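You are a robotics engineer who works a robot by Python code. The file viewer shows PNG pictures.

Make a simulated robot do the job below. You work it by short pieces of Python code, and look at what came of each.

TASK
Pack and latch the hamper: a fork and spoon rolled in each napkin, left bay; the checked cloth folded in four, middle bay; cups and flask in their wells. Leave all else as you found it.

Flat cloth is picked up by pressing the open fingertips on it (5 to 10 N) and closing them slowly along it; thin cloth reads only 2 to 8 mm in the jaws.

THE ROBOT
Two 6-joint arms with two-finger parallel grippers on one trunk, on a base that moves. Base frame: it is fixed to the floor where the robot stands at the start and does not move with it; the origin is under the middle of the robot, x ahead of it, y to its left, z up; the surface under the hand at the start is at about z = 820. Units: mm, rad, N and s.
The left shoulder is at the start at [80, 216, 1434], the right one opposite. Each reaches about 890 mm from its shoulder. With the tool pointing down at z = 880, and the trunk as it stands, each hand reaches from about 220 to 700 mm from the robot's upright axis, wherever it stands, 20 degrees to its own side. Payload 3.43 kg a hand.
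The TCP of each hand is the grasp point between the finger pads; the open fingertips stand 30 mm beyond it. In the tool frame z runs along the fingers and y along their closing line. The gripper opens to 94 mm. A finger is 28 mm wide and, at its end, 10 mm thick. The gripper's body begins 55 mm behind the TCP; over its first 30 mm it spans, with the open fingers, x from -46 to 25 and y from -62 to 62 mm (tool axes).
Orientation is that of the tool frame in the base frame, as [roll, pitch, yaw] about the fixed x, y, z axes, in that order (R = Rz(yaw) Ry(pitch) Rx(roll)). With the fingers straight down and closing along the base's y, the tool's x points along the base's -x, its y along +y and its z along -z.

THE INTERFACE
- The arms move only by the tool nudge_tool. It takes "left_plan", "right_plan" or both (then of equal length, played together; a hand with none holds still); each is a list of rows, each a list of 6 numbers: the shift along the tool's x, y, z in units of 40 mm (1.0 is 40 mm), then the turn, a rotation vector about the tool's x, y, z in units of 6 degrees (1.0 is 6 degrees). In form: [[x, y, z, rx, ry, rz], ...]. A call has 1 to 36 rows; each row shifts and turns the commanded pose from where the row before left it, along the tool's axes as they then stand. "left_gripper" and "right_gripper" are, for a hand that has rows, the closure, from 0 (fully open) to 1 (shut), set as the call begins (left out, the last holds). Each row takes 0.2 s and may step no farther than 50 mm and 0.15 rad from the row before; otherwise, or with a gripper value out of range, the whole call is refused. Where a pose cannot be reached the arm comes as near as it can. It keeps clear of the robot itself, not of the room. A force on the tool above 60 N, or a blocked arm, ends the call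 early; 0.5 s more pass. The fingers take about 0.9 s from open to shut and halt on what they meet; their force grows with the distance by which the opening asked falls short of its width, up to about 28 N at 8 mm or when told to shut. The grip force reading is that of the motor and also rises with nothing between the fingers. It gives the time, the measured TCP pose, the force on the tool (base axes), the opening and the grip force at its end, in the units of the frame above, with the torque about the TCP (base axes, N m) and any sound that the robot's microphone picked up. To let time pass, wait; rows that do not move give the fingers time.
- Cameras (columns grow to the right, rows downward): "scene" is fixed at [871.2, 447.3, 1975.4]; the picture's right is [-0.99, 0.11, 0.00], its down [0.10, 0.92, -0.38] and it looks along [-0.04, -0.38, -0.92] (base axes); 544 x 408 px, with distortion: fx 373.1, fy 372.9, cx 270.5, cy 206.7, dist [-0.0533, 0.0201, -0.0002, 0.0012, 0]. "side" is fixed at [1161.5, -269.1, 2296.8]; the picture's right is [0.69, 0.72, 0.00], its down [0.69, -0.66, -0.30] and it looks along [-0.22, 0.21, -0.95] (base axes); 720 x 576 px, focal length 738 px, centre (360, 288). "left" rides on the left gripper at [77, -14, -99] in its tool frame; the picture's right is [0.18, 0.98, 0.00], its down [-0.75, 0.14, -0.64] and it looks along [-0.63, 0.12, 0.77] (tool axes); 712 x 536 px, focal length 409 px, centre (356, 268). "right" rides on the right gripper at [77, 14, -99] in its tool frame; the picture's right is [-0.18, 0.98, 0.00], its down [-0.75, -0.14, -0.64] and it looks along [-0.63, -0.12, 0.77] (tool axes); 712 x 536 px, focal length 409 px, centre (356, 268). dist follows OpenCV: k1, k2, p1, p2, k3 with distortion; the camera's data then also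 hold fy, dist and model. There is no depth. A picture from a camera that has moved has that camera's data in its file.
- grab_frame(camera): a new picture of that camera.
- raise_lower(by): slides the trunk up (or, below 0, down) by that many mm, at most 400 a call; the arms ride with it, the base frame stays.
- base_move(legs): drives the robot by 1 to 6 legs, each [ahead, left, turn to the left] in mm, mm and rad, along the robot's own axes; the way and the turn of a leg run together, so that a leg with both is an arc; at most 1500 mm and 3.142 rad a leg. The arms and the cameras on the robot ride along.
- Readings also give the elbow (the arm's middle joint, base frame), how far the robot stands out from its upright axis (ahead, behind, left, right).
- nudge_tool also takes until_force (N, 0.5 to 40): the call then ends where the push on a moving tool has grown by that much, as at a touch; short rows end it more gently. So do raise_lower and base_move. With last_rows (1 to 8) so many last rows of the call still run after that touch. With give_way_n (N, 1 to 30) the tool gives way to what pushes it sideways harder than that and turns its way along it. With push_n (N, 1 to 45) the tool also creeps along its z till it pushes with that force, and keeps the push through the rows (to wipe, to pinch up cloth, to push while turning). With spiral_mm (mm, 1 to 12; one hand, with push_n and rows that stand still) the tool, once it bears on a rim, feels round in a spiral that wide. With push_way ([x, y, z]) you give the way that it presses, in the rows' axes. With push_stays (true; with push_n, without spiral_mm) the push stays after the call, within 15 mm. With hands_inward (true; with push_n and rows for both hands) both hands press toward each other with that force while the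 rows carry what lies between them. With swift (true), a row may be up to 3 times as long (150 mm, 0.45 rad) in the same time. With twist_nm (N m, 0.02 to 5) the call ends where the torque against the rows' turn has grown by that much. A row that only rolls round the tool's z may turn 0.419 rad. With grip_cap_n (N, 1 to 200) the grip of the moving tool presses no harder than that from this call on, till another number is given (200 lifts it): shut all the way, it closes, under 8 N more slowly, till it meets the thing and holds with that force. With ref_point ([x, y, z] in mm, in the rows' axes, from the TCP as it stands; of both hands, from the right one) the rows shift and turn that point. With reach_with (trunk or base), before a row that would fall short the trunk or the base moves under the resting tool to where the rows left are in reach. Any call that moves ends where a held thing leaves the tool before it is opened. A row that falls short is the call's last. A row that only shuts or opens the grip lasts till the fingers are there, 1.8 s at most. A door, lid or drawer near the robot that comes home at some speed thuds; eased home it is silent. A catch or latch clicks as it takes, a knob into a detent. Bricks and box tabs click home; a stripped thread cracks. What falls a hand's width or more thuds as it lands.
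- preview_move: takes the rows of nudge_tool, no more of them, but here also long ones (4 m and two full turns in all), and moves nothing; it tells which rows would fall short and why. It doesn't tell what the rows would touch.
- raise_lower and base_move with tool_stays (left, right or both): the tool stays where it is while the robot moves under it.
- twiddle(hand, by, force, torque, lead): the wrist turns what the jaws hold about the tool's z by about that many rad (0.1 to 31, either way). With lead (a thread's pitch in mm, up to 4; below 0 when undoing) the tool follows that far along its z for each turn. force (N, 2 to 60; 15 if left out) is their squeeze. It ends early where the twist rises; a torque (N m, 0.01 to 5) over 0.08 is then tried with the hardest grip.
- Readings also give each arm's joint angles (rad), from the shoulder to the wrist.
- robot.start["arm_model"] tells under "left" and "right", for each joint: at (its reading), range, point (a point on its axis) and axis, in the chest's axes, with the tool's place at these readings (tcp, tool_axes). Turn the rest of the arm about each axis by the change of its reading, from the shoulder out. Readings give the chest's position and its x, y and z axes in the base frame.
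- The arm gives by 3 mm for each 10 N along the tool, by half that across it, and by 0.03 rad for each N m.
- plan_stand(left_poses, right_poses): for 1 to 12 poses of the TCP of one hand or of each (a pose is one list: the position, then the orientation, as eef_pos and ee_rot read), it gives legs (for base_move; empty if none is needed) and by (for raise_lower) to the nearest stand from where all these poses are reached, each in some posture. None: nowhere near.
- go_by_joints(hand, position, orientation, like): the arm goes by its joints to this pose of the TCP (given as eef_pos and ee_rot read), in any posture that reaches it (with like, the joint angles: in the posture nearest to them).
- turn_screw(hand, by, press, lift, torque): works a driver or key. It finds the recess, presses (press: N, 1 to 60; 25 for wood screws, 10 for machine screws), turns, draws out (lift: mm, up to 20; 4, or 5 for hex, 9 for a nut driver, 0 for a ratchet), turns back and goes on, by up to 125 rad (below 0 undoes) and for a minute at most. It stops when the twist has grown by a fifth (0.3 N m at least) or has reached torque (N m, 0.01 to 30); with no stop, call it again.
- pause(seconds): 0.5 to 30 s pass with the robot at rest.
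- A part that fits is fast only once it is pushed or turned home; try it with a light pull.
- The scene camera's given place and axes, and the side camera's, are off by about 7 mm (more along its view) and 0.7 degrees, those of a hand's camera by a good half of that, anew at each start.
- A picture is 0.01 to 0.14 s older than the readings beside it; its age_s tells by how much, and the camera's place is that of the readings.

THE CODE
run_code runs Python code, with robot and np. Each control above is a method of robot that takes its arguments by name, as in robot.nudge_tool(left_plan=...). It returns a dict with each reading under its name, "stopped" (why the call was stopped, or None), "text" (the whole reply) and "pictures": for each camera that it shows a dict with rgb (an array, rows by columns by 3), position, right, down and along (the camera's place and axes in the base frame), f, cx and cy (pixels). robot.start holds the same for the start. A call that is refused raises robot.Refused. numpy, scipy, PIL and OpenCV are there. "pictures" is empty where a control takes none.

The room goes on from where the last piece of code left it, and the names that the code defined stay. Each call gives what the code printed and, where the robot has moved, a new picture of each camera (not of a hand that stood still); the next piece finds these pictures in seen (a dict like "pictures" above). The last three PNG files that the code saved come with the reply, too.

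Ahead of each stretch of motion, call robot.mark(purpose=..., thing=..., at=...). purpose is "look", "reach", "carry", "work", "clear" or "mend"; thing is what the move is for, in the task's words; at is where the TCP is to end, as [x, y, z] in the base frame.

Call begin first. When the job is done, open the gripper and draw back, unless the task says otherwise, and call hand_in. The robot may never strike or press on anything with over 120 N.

Request:
begin()

```text
The code runs in /workdir/runs/start0.
t: 0.0
left_eef_pos: [479.5, 356.0, 980.2]
left_ee_rot: [-3.142, 0.0, 3.142]
left_wrist_force: [0.0, 0.0, 0.0]
left_torque: [0.0, 0.0, 0.0]
left_width: 94.0
left_grip_force: 0.1
left_joint angles: [0.339, 0.229, 0.0, 1.763, 0.0, -1.993, -0.339]
left_elbow: [192.0, 255.0, 1089.0]
right_eef_pos: [578.4, -184.1, 980.2]
right_ee_rot: [3.142, 0.0, -3.142]
right_wrist_force: [0.0, 0.0, 0.0]
right_torque: [0.0, 0.0, 0.0]
right_width: 94.0
right_grip_force: 0.0
right_joint angles: [-0.063, 0.435, 0.0, 1.456, 0.0, -1.892, 0.063]
right_elbow: [266.0, -204.0, 1121.0]
trunk travel left (down, up): [-765.0, 75.0]
robot x, y, heading: [-0.7, -0.4, -0.002]
stands out: [620.0, 330.0, 420.0, 300.0]
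chest position: [0.4, -0.0, 1433.7]
chest axes: [[1.0, 0.0, -0.0002], [0.0, 1.0, 0.0], [0.0002, 0.0, 1.0]]
at 0 s; pictures: scene, right, left, side
```

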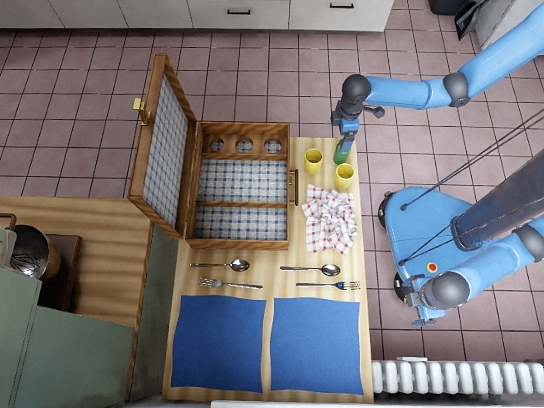

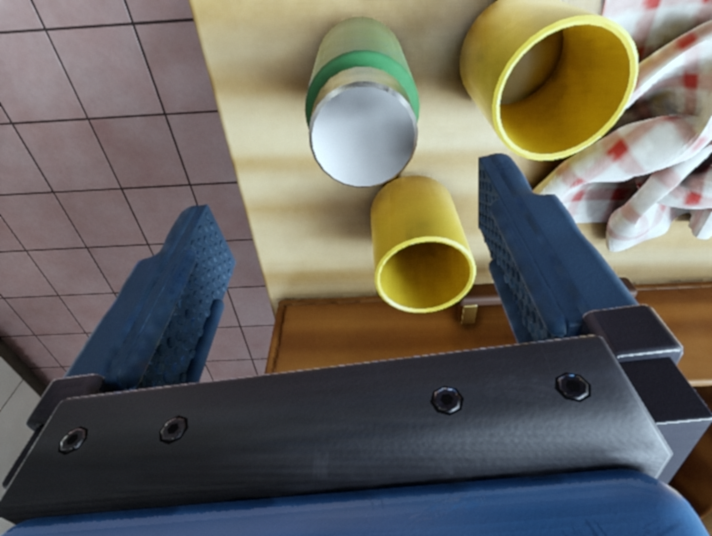

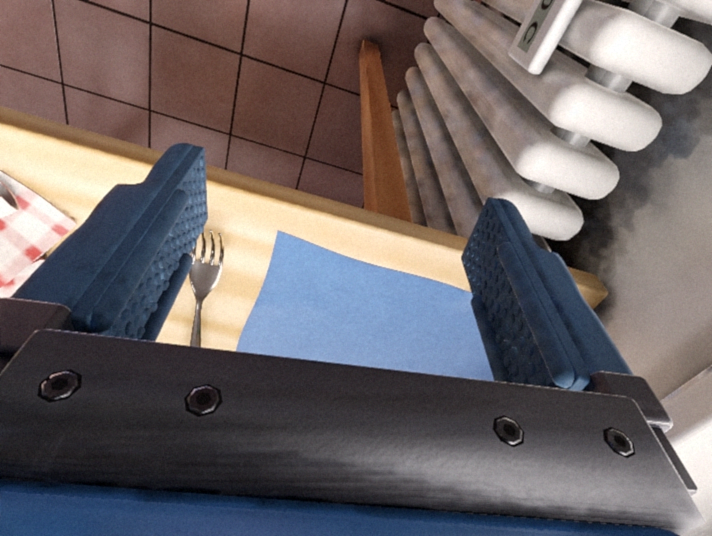

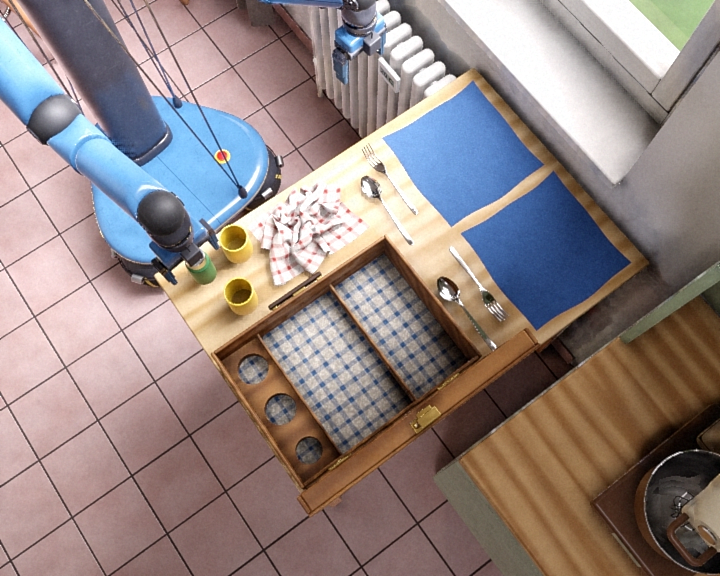

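```python
import numpy as np, cv2, json
from PIL import Image
S=robot.start
print(S.keys())
for k,v in S['pictures'].items():
    print(k,{a:(b if a!='rgb' else b.shape) for a,b in v.items()})
print(S['arm_model'])
def crop(p,box,s,name):
    im=Image.fromarray(p['rgb'] if isinstance(p,dict) else p).crop(box)
    im=im.resize((int(im.width*s),int(im.height*s)),Image.LANCZOS); im.save(name)
crop(S['pictures']['scene'],(110,40,400,408),3.5,'a.png')
crop(S['pictures']['side'],(140,140,560,530),2.8,'b.png')
crop(S['pictures']['side'],(330,50,680,380),3.2,'c.png')
```

```text
dict_keys(['stopped', 'text', 't', 'left_eef_pos', 'left_ee_rot', 'left_wrist_force', 'left_torque', 'left_width', 'left_grip_force', 'left_joint angles', 'left_elbow', 'right_eef_pos', 'right_ee_rot', 'right_wrist_force', 'right_torque', 'right_width', 'right_grip_force', 'right_joint angles', 'right_elbow', 'trunk travel left (down, up)', 'robot x, y, heading', 'stands out', 'chest position', 'chest axes', 'pictures', 'arm_model'])
scene {'position': array([ 871.2,  447.3, 1975.4]), 'right': array([-0.9939,  0.1107,  0.    ]), 'down': array([ 0.1023,  0.9181, -0.3829]), 'along': array([-0.0424, -0.3805, -0.9238]), 'f': 373.1, 'cx': 270.5, 'cy': 206.7, 'fy': 372.9, 'dist': array([-0.0533,  0.0201, -0.0002,  0.0012,  0.    ]), 'model': 'radial', 'age_s': 0.073, 'rgb': (408, 544, 3)}
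right {'position': array([ 500.8, -169.7, 1079.6]), 'right': array([ 0.1835,  0.983 , -0.0013]), 'down': array([ 0.7543, -0.1398,  0.6415]), 'along': array([ 0.6305, -0.1187, -0.7671]), 'f': 408.9, 'cx': 356.0, 'cy': 268.0, 'age_s': 0.08, 'rgb': (536, 712, 3)}
left {'position': array([ 401.7,  341.9, 1079.7]), 'right': array([-0.1841,  0.9829, -0.0012]), 'down': array([0.754 , 0.142 , 0.6414]), 'along': array([ 0.6306,  0.1172, -0.7672]), 'f': 408.9, 'cx': 356.0, 'cy': 268.0, 'age_s': 0.085, 'rgb': (536, 712, 3)}
side {'position': array([1161.5, -269.1, 2296.8]), 'right': array([0.6897, 0.7241, 0.    ]), 'down': array([ 0.6899, -0.6572, -0.3037]), 'along': array([-0.2199,  0.2094, -0.9528]), 'f': 737.6, 'cx': 360.0, 'cy': 288.0, 'age_s': 0.073, 'rgb': (576, 720, 3)}
{'left': {'at': [0.33824, 0.22916, 0.0, 1.76348, 0.00017, -1.99264, -0.33859], 'range': [[-1.8675, 1.8675], [-1.15192, 2.16421], [0.0, 0.0], [0.03491, 2.56563], [-2.86234, 2.86234], [-2.00713, 2.00713], [-3.00197, 3.00197]], 'point': [[79.6, 215.6, 102.1], [79.7, 215.6, 0.2], [103.0, 223.8, -105.6], [191.4, 254.9, -344.3], [293.1, 290.6, -336.4], [479.0, 356.0, -248.0], [479.0, 356.0, -318.0]], 'axis': [[-0.0002, 0.0, 1.0], [0.3318, -0.9434, 0.0], [0.0, 0.0, 0.0], [0.3318, -0.9434, 0.0], [-0.8606, -0.3027, -0.4096], [0.3317, -0.9434, 0.0003], [-0.0002, 0.0002, 1.0]], 'slides': [False, False, False, False, False, False, False], 'tcp': [479.0, 356.0, -453.0], 'tool_axes': [[-1.0, 0.0006, -0.0002], [0.0006, 1.0, -0.0002], [0.0002, -0.0002, -1.0]]}, 'right': {'at': [-0.06336, 0.43459, 0.0, 1.4563, -0.00017, -1.89141, 0.06318], 'range': [[-1.8675, 1.8675], [-1.15192, 2.16421], [0.0, 0.0], [0.03491, 2.56563], [-2.86234, 2.86234], [-2.00713, 2.00713], [-3.00197, 3.00197]], 'point': [[79.6, -215.7, 102.1], [79.7, -215.7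, 0.2], [125.4, -212.8, -98.4], [265.5, -203.9, -312.9], [373.4, -197.1, -316.0], [578.0, -184.1, -248.0], [578.0, -184.1, -318.0]], 'axis': [[0.0002, 0.0, -1.0], [0.0633, -0.998, 0.0], [0.0, 0.0, 0.0], [0.0633, -0.998, 0.0], [0.9472, 0.06, 0.3149], [0.0632, -0.998, 0.0001], [-0.0002, -0.0002, -1.0]], 'slides': [False, False, False, False, False, False, False], 'tcp': [577.9, -184.1, -453.0], 'tool_axes': [[-1.0, -0.0001, 0.0002], [-0.0001, 1.0, -0.0002], [-0.0002, -0.0002, -1.0]]}}
at 0 s; pictures: a.png, b.png, c.png
```

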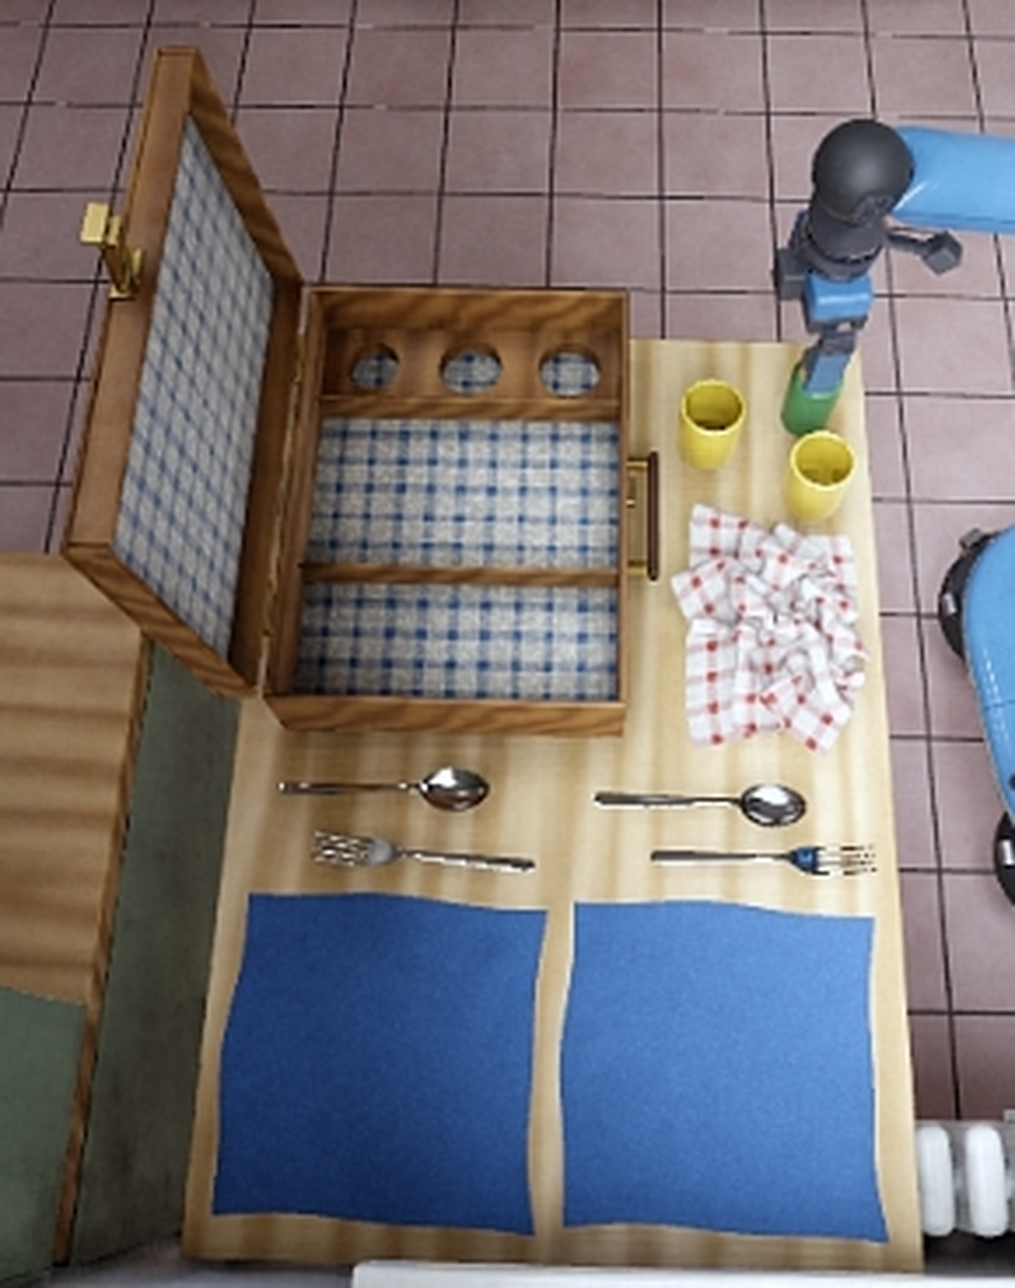

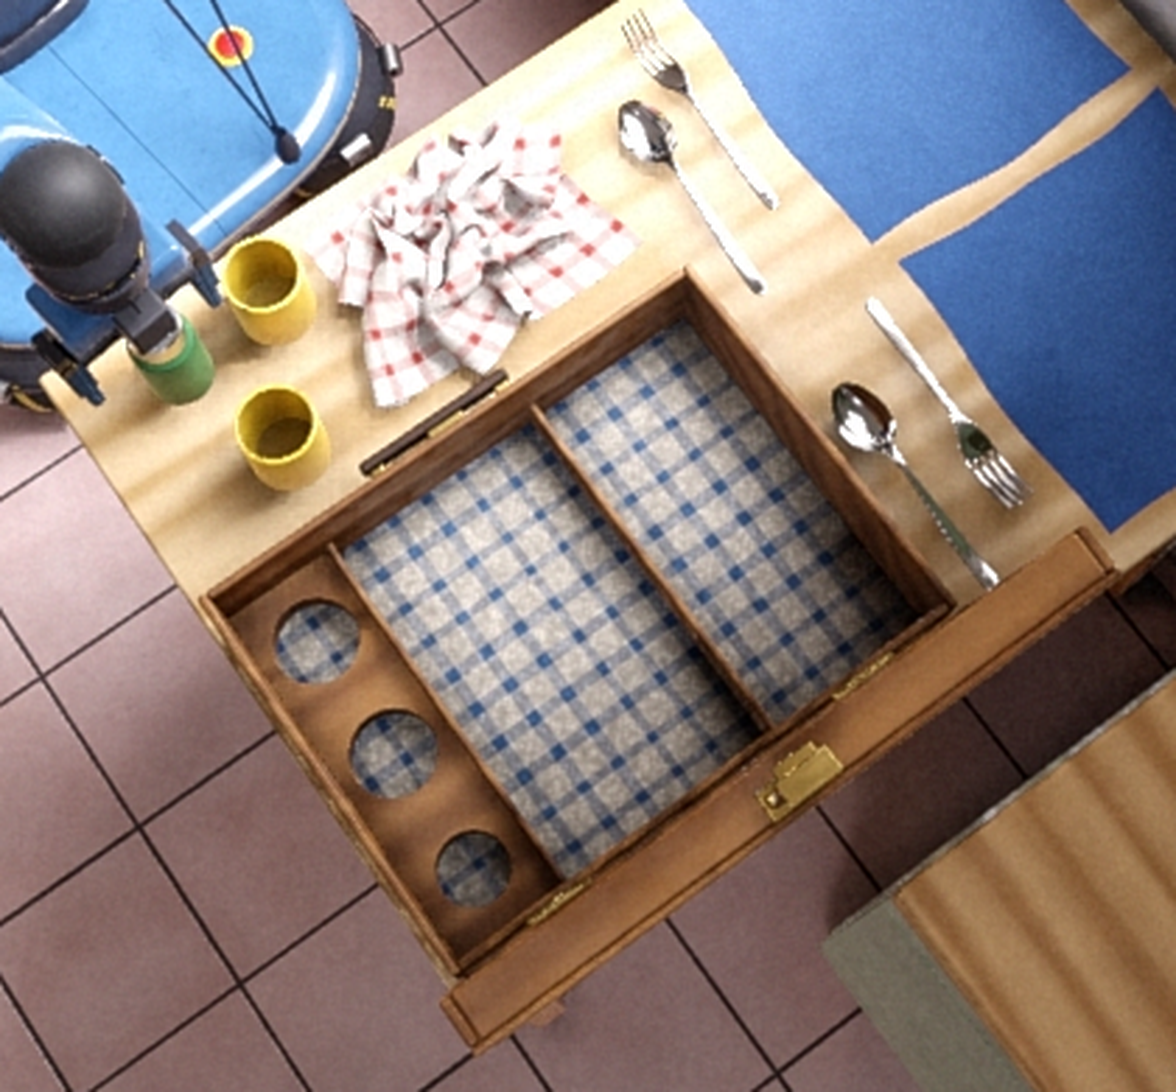

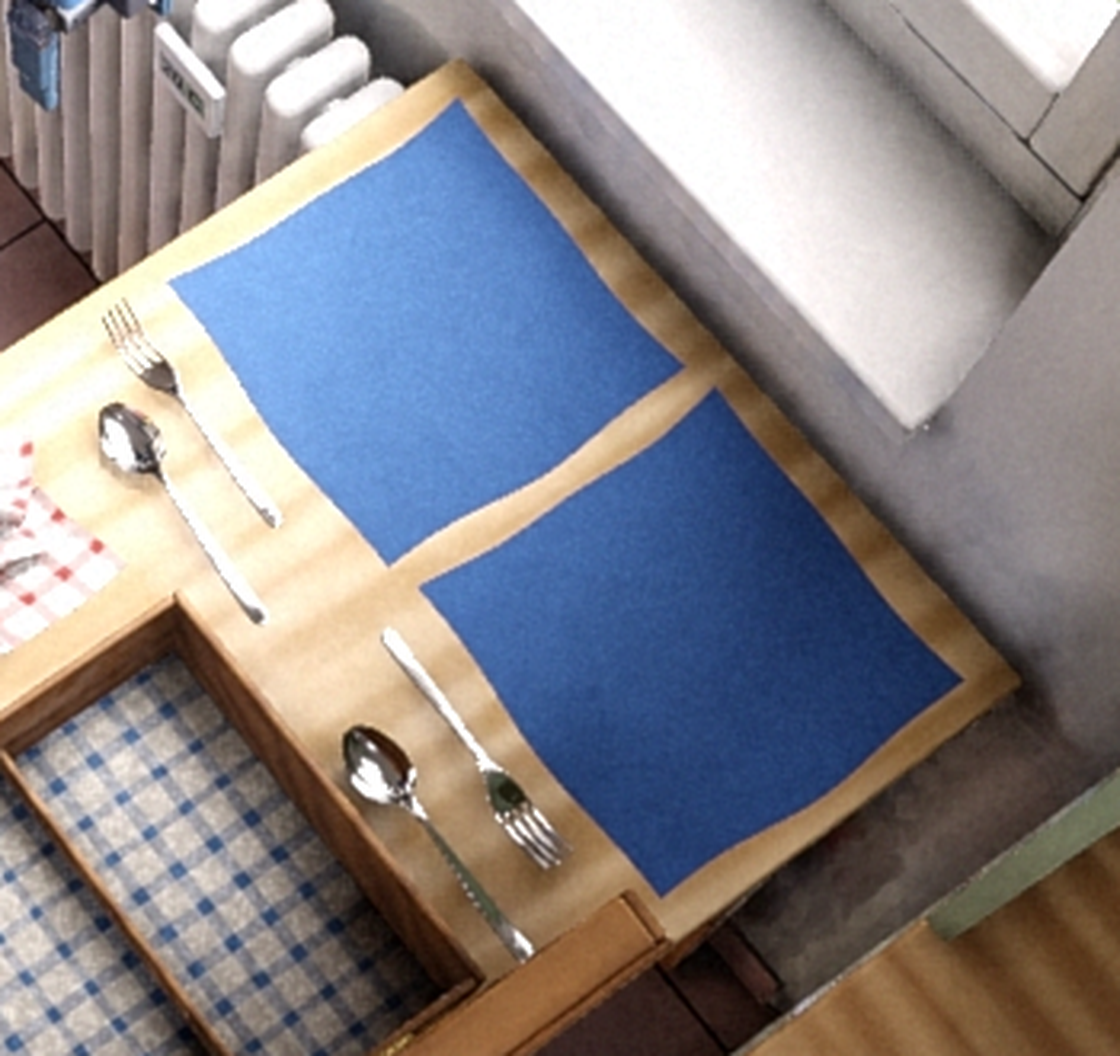

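```python
from PIL import ImageDraw
def Rcam(p): return np.array([p['right'],p['down'],p['along']])
def proj(p,X):
    X=np.atleast_2d(np.array(X,float)); c=(X-p['position'])@Rcam(p).T
    x=c[:,0]/c[:,2]; y=c[:,1]/c[:,2]
    if 'dist' in p and p['dist'] is not None:
        k1,k2,p1,p2,k3=p['dist']; r2=x*x+y*y; d=1+k1*r2+k2*r2*r2+k3*r2**3
        x,y=x*d+2*p1*x*y+p2*(r2+2*x*x), y*d+p1*(r2+2*y*y)+2*p2*x*y
    return np.stack([p['f']*x+p['cx'],p.get('fy',p['f'])*y+p['cy']],1)
def ray(p,uv):
    u,v=uv
    if 'dist' in p and p['dist'] is not None:
        K=np.array([[p['f'],0,p['cx']],[0,p.get('fy',p['f']),p['cy']],[0,0,1]])
        x,y=cv2.undistortPoints(np.array([[[u,v]]],float),K,np.array(p['dist'],float))[0,0]
    else: x,y=(u-p['cx'])/p['f'],(v-p['cy'])/p['f']
    d=Rcam(p).T@np.array([x,y,1.]); return d/np.linalg.norm(d)
def onz(p,uv,z):
    d=ray(p,uv); return p['position']+d*(z-p['position'][2])/d[2]
def tri(obs):
    A=np.zeros((3,3));b=np.zeros(3)
    for p,uv in obs:
        d=ray(p,uv);M=np.eye(3)-np.outer(d,d);A+=M;b+=M@p['position']
    X=np.linalg.solve(A,b)
    return X,[float(np.linalg.norm(np.cross(X-p['position'],ray(p,uv)))) for p,uv in obs]
def ortho(p,x0,x1,y0,y1,z,s=1.5,name=None,grid=50):
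    # picture: up=+x, left=+y
    W=int((y1-y0)*s);H=int((x1-x0)*s)
    ys=y1-(np.arange(W)+.5)/s; xs=x1-(np.arange(H)+.5)/s
    Y,X=np.meshgrid(ys,xs); P=np.stack([X.ravel(),Y.ravel(),np.full(X.size,z)],1)
    uv=proj(p,P).astype(np.float32)
    im=cv2.remap(p['rgb'],uv[:,0].reshape(H,W),uv[:,1].reshape(H,W),cv2.INTER_CUBIC)
    if name:
        I=Image.fromarray(im); d=ImageDraw.Draw(I,'RGBA')
        if grid:
            for x in range(int(np.ceil(x0/grid))*grid,int(x1)+1,grid):
                r=(x1-x)*s; d.line([(0,r),(W,r)],fill=(0,255,0,70)); d.text((2,r),str(x),fill=(255,255,0,255))
            for y in range(int(np.ceil(y0/grid))*grid,int(y1)+1,grid):
                c=(y1-y)*s; d.line([(c,0),(c,H)],fill=(0,255,0,70)); d.text((c+2,2),str(y),fill=(255,255,0,255))
        I.save(name)
    return im
P0=S['pictures']
ortho(P0['scene'],480,1280,-350,700,820,1.3,'a.png')
ortho(P0['side'],480,1280,-350,700,820,1.3,'b.png')
```

```text
at 0 s; pictures: a.png, b.png
```

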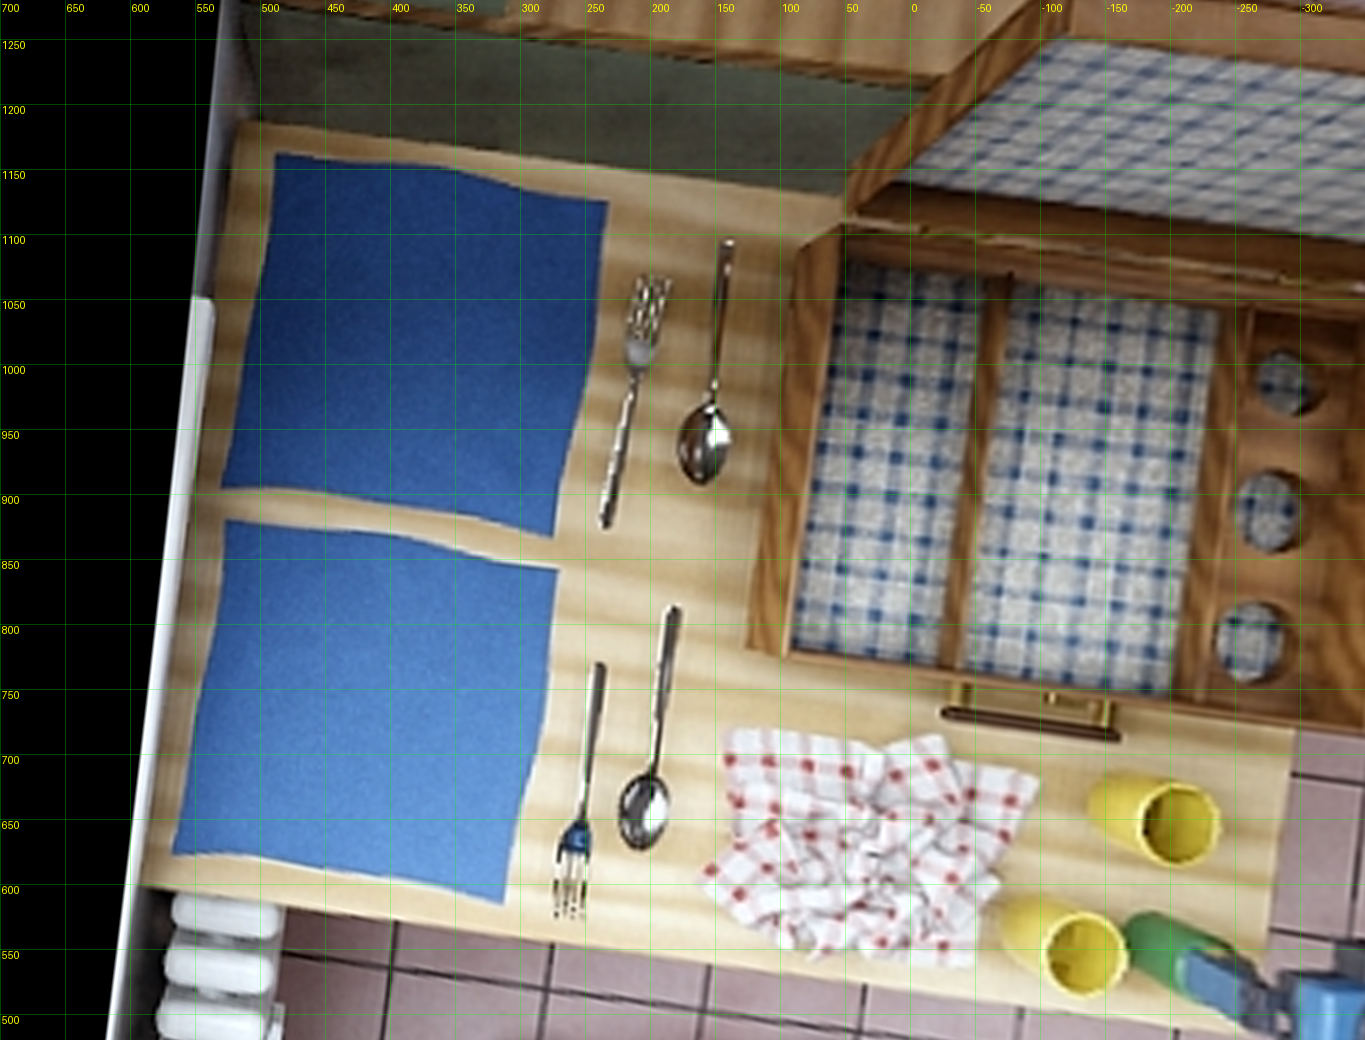

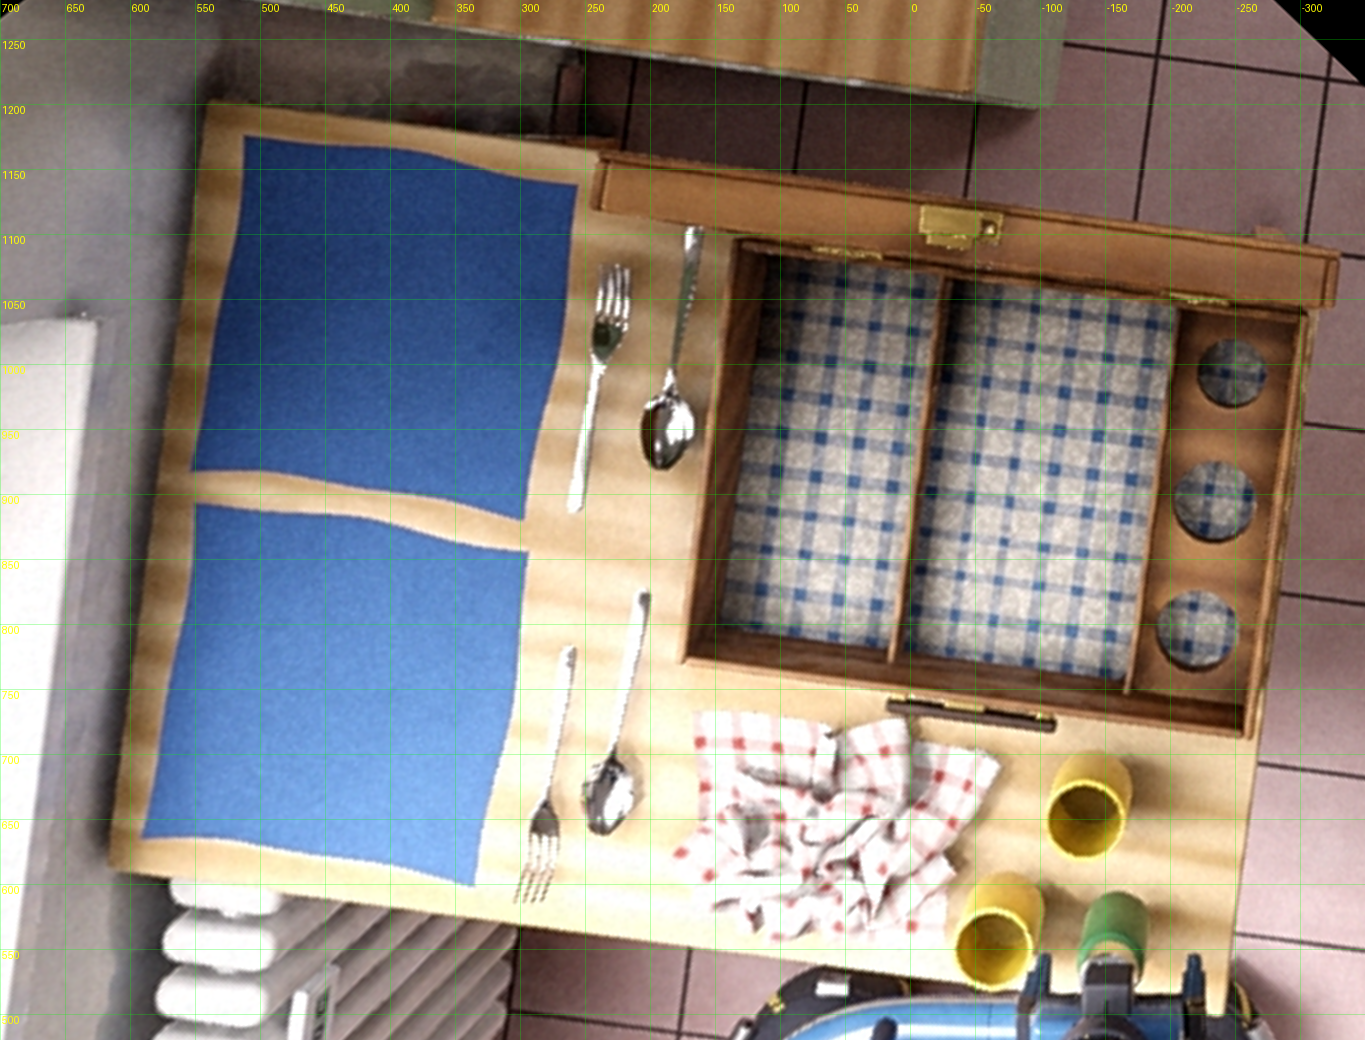

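```python
def cropg(p,box,s,name,step=20,pts=None):
    im=Image.fromarray(p['rgb'] if isinstance(p,dict) else p).crop(box)
    im=im.resize((int(im.width*s),int(im.height*s)),Image.BICUBIC); d=ImageDraw.Draw(im,'RGBA')
    if step:
        for u in range(int(np.ceil(box[0]/step))*step,box[2],step):
            c=(u+.5-box[0])*s; d.line([(c,0),(c,12)],fill=(0,255,0,255)); d.text((c+2,12),str(u),fill=(0,255,0,255))
        for v in range(int(np.ceil(box[1]/step))*step,box[3],step):
            r=(v+.5-box[1])*s; d.line([(0,r),(12,r)],fill=(0,255,0,255)); d.text((14,r-4),str(v),fill=(0,255,0,255))
    if pts is not None:
        for u,v in pts:
            c=(u+.5-box[0])*s; r=(v+.5-box[1])*s; d.ellipse([c-2,r-2,c+2,r+2],fill=(255,0,255,255))
    if name: im.save(name)
    return im
cropg(P0['scene'],(330,150,544,408),4.5,'a.png')
cropg(P0['side'],(60,0,480,300),3,'b.png')
cropg(P0['right'],(250,0,712,380),2.6,'c.png')
```

```text
at 0 s; pictures: a.png, b.png, c.png
```

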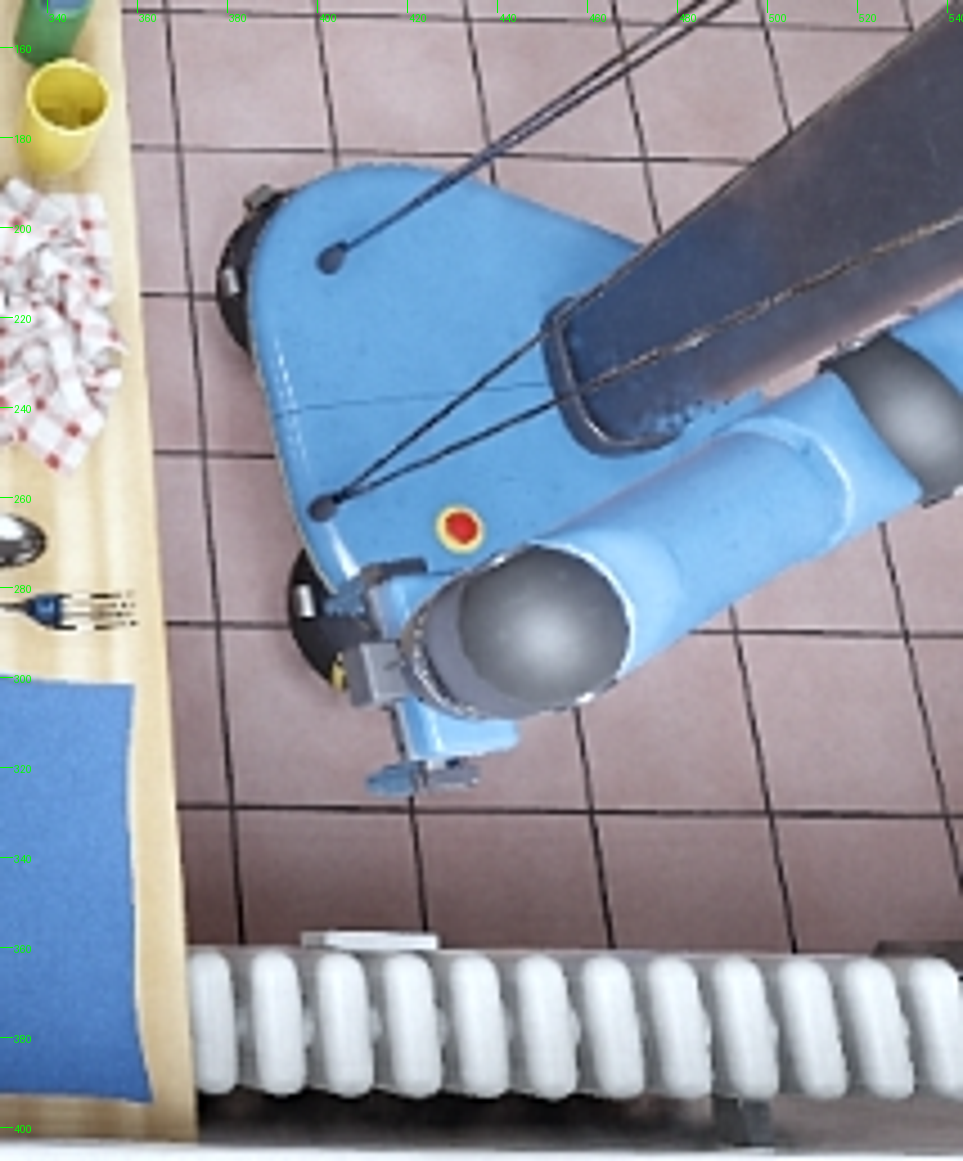

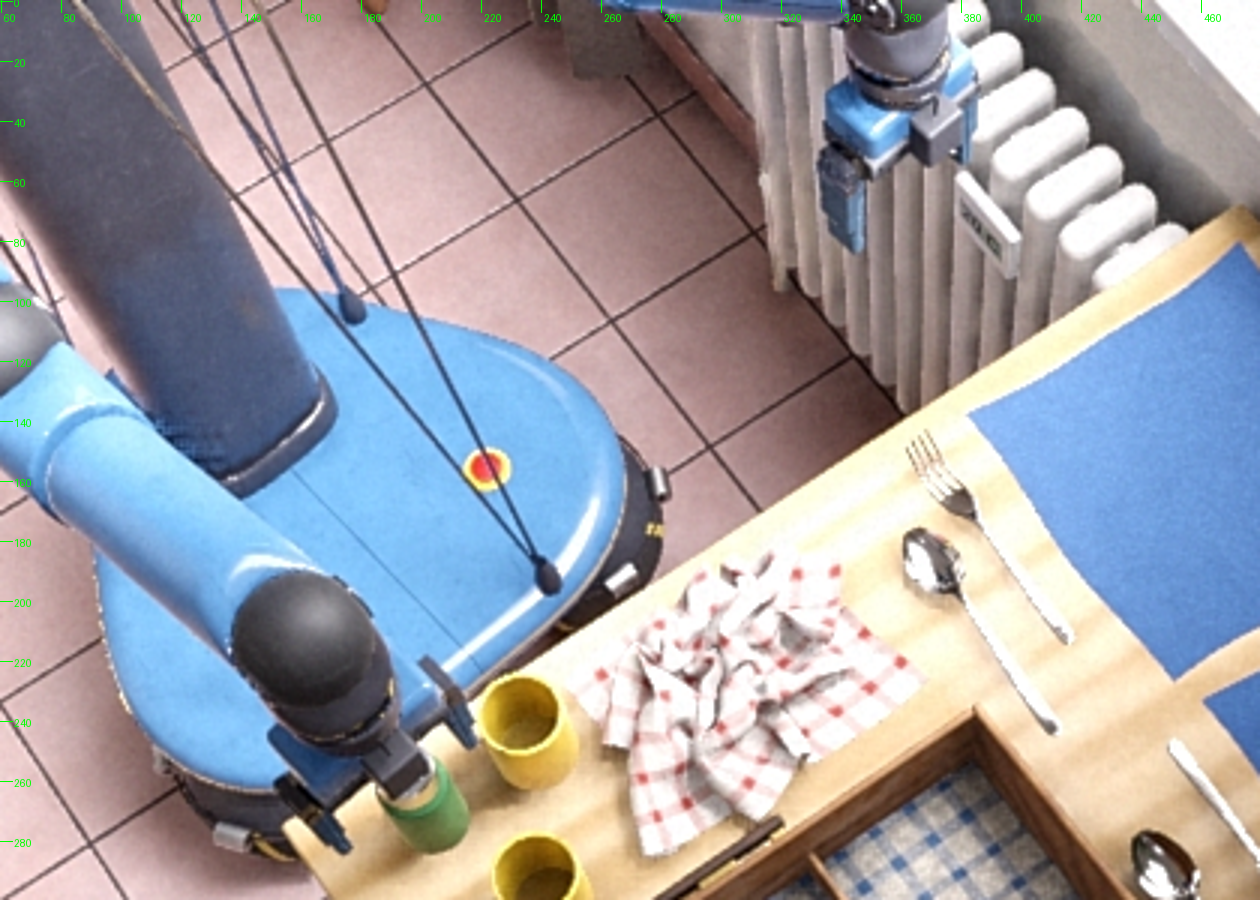

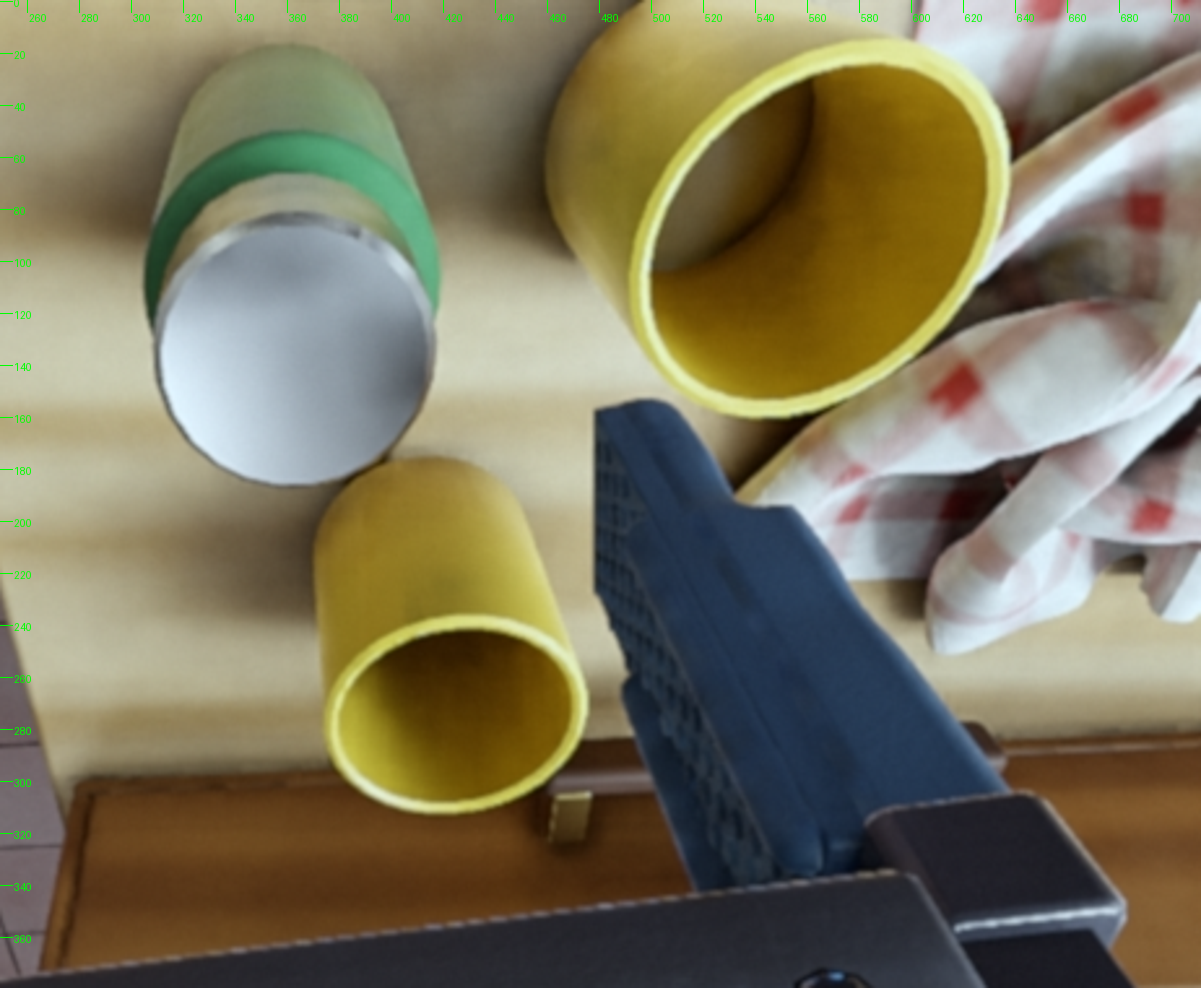

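```python
a=ortho(P0['scene'],-400,1500,-1500,700,0,0.55,'a.png',200)
b=ortho(P0['side'],-400,1500,-1500,700,0,0.55,'b.png',200)
l=ortho(P0['left'],480,780,130,650,820,2.4,'c.png')
```

```text
at 0 s; pictures: a.png, b.png, c.png
```

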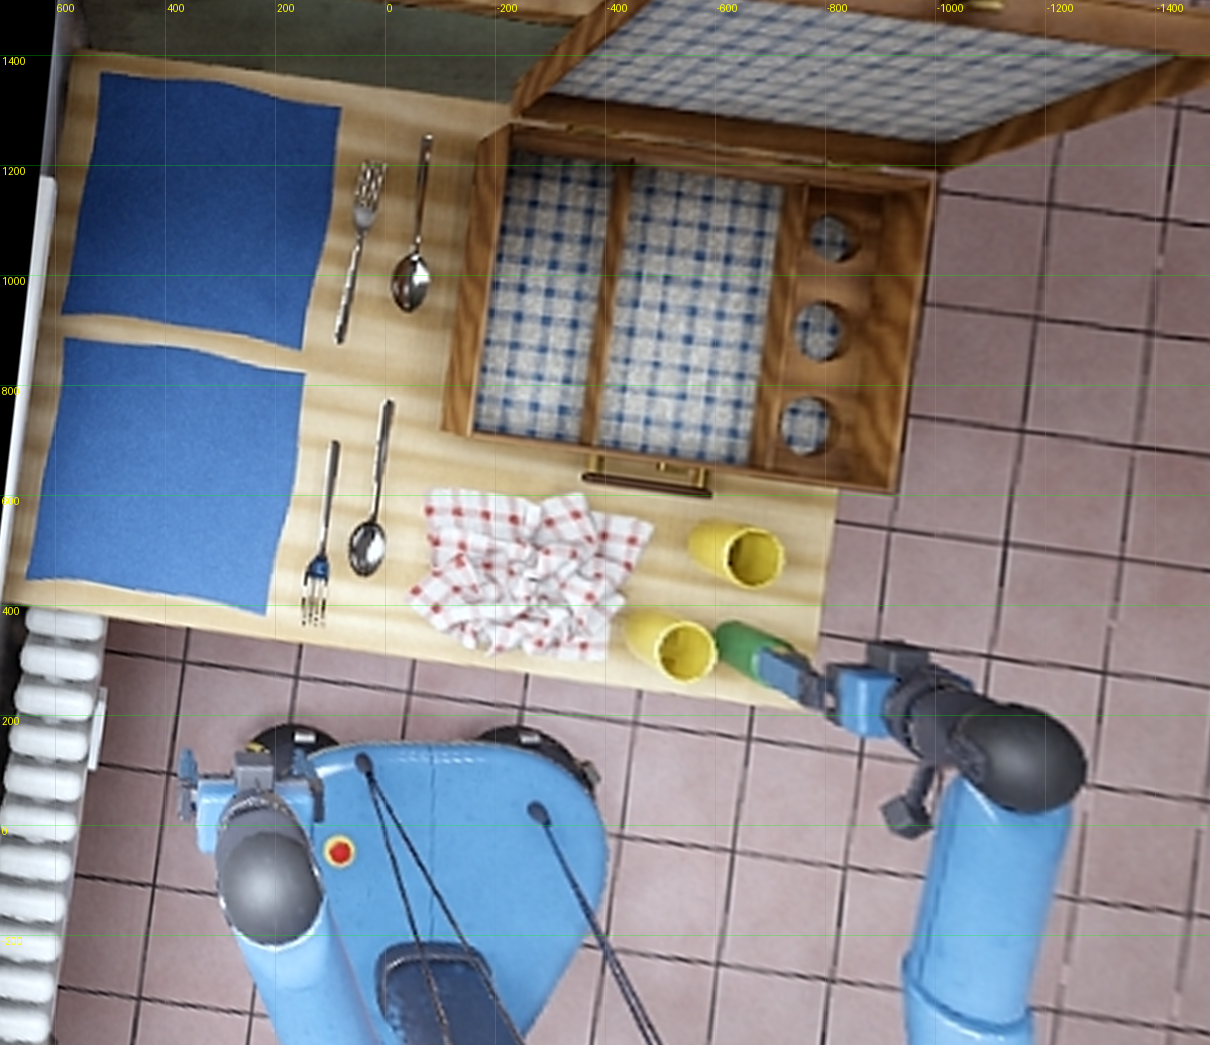

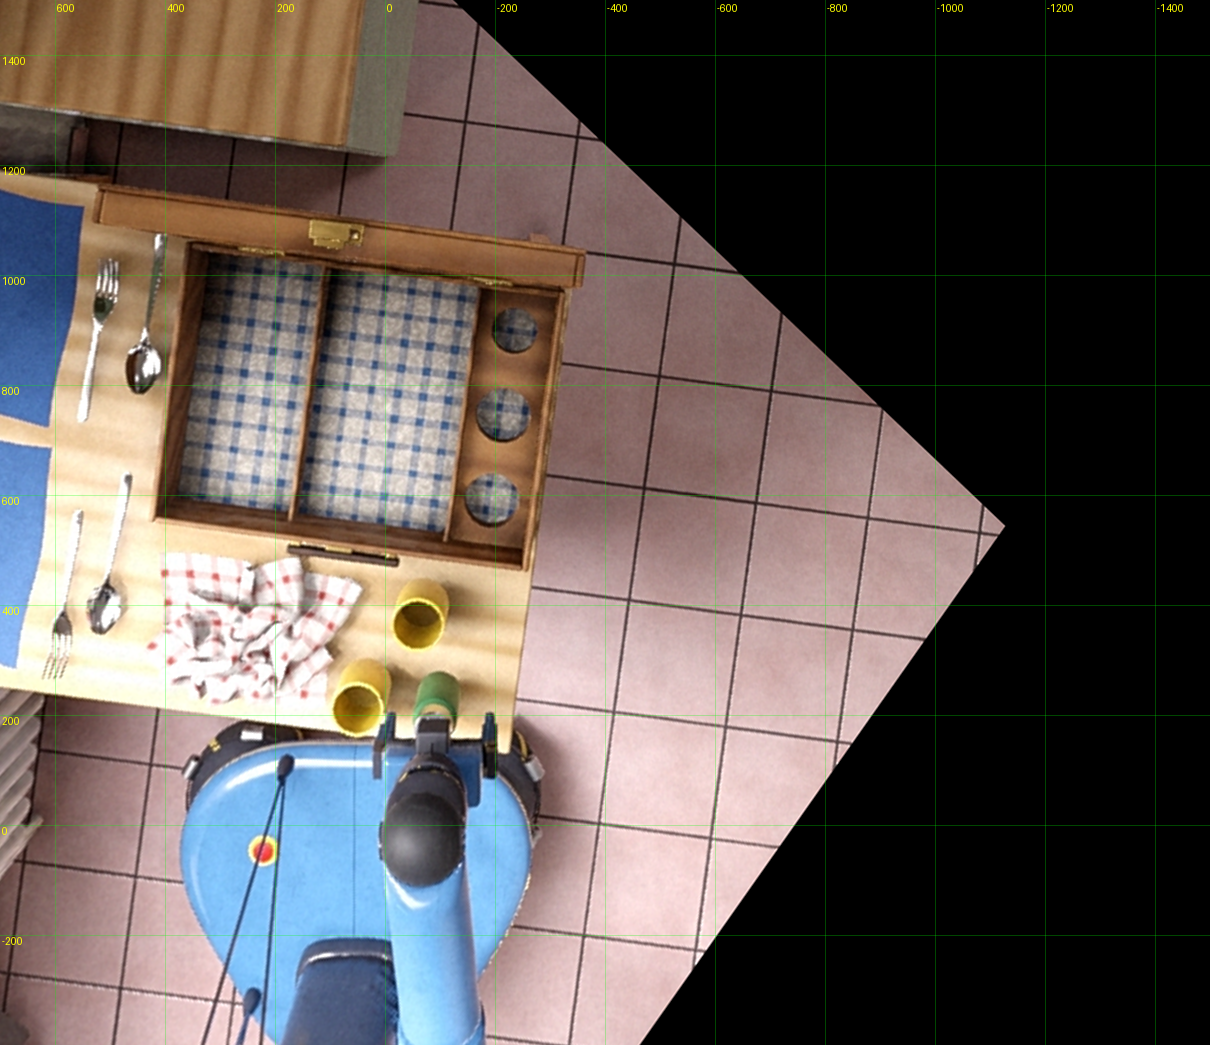

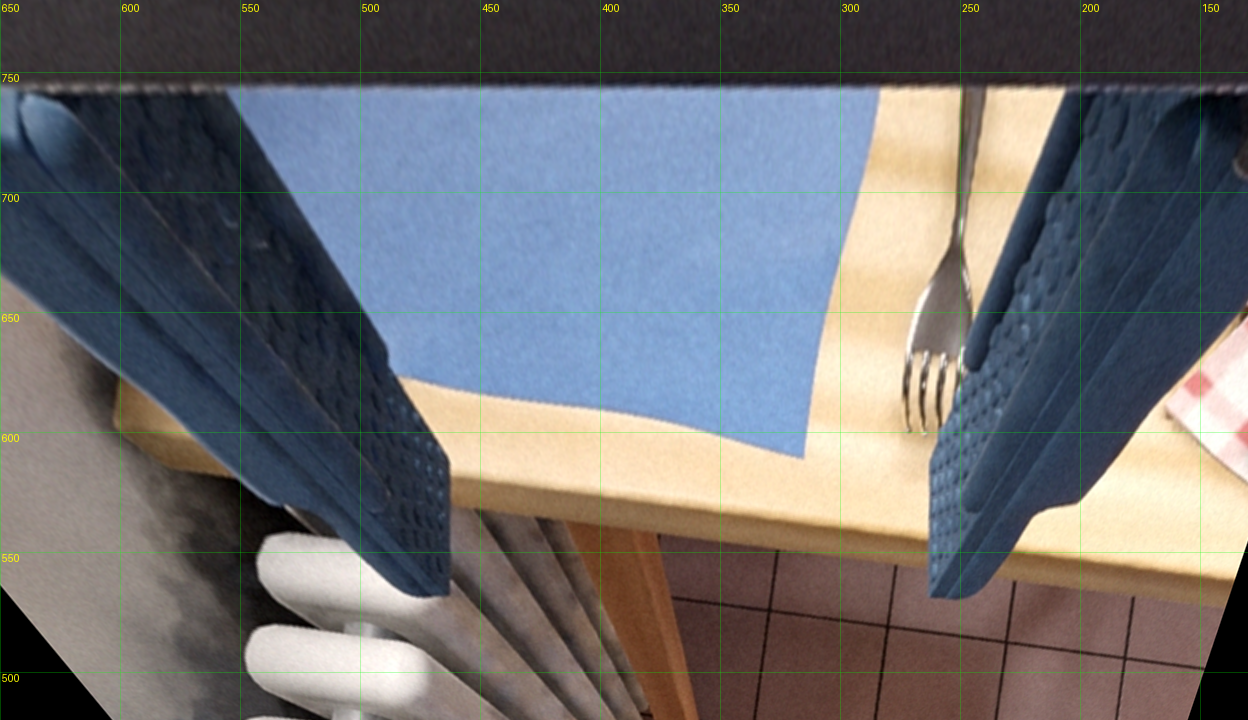

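```python
ortho(P0['left'],300,1400,-600,700,0,0.8,'a.png',200)
ortho(P0['right'],300,1800,-1700,-100,0,0.65,'b.png',200)
cropg(P0['scene'],(110,40,400,270),4.5,'c.png',10)
```

```text
at 0 s; pictures: a.png, b.png, c.png
```

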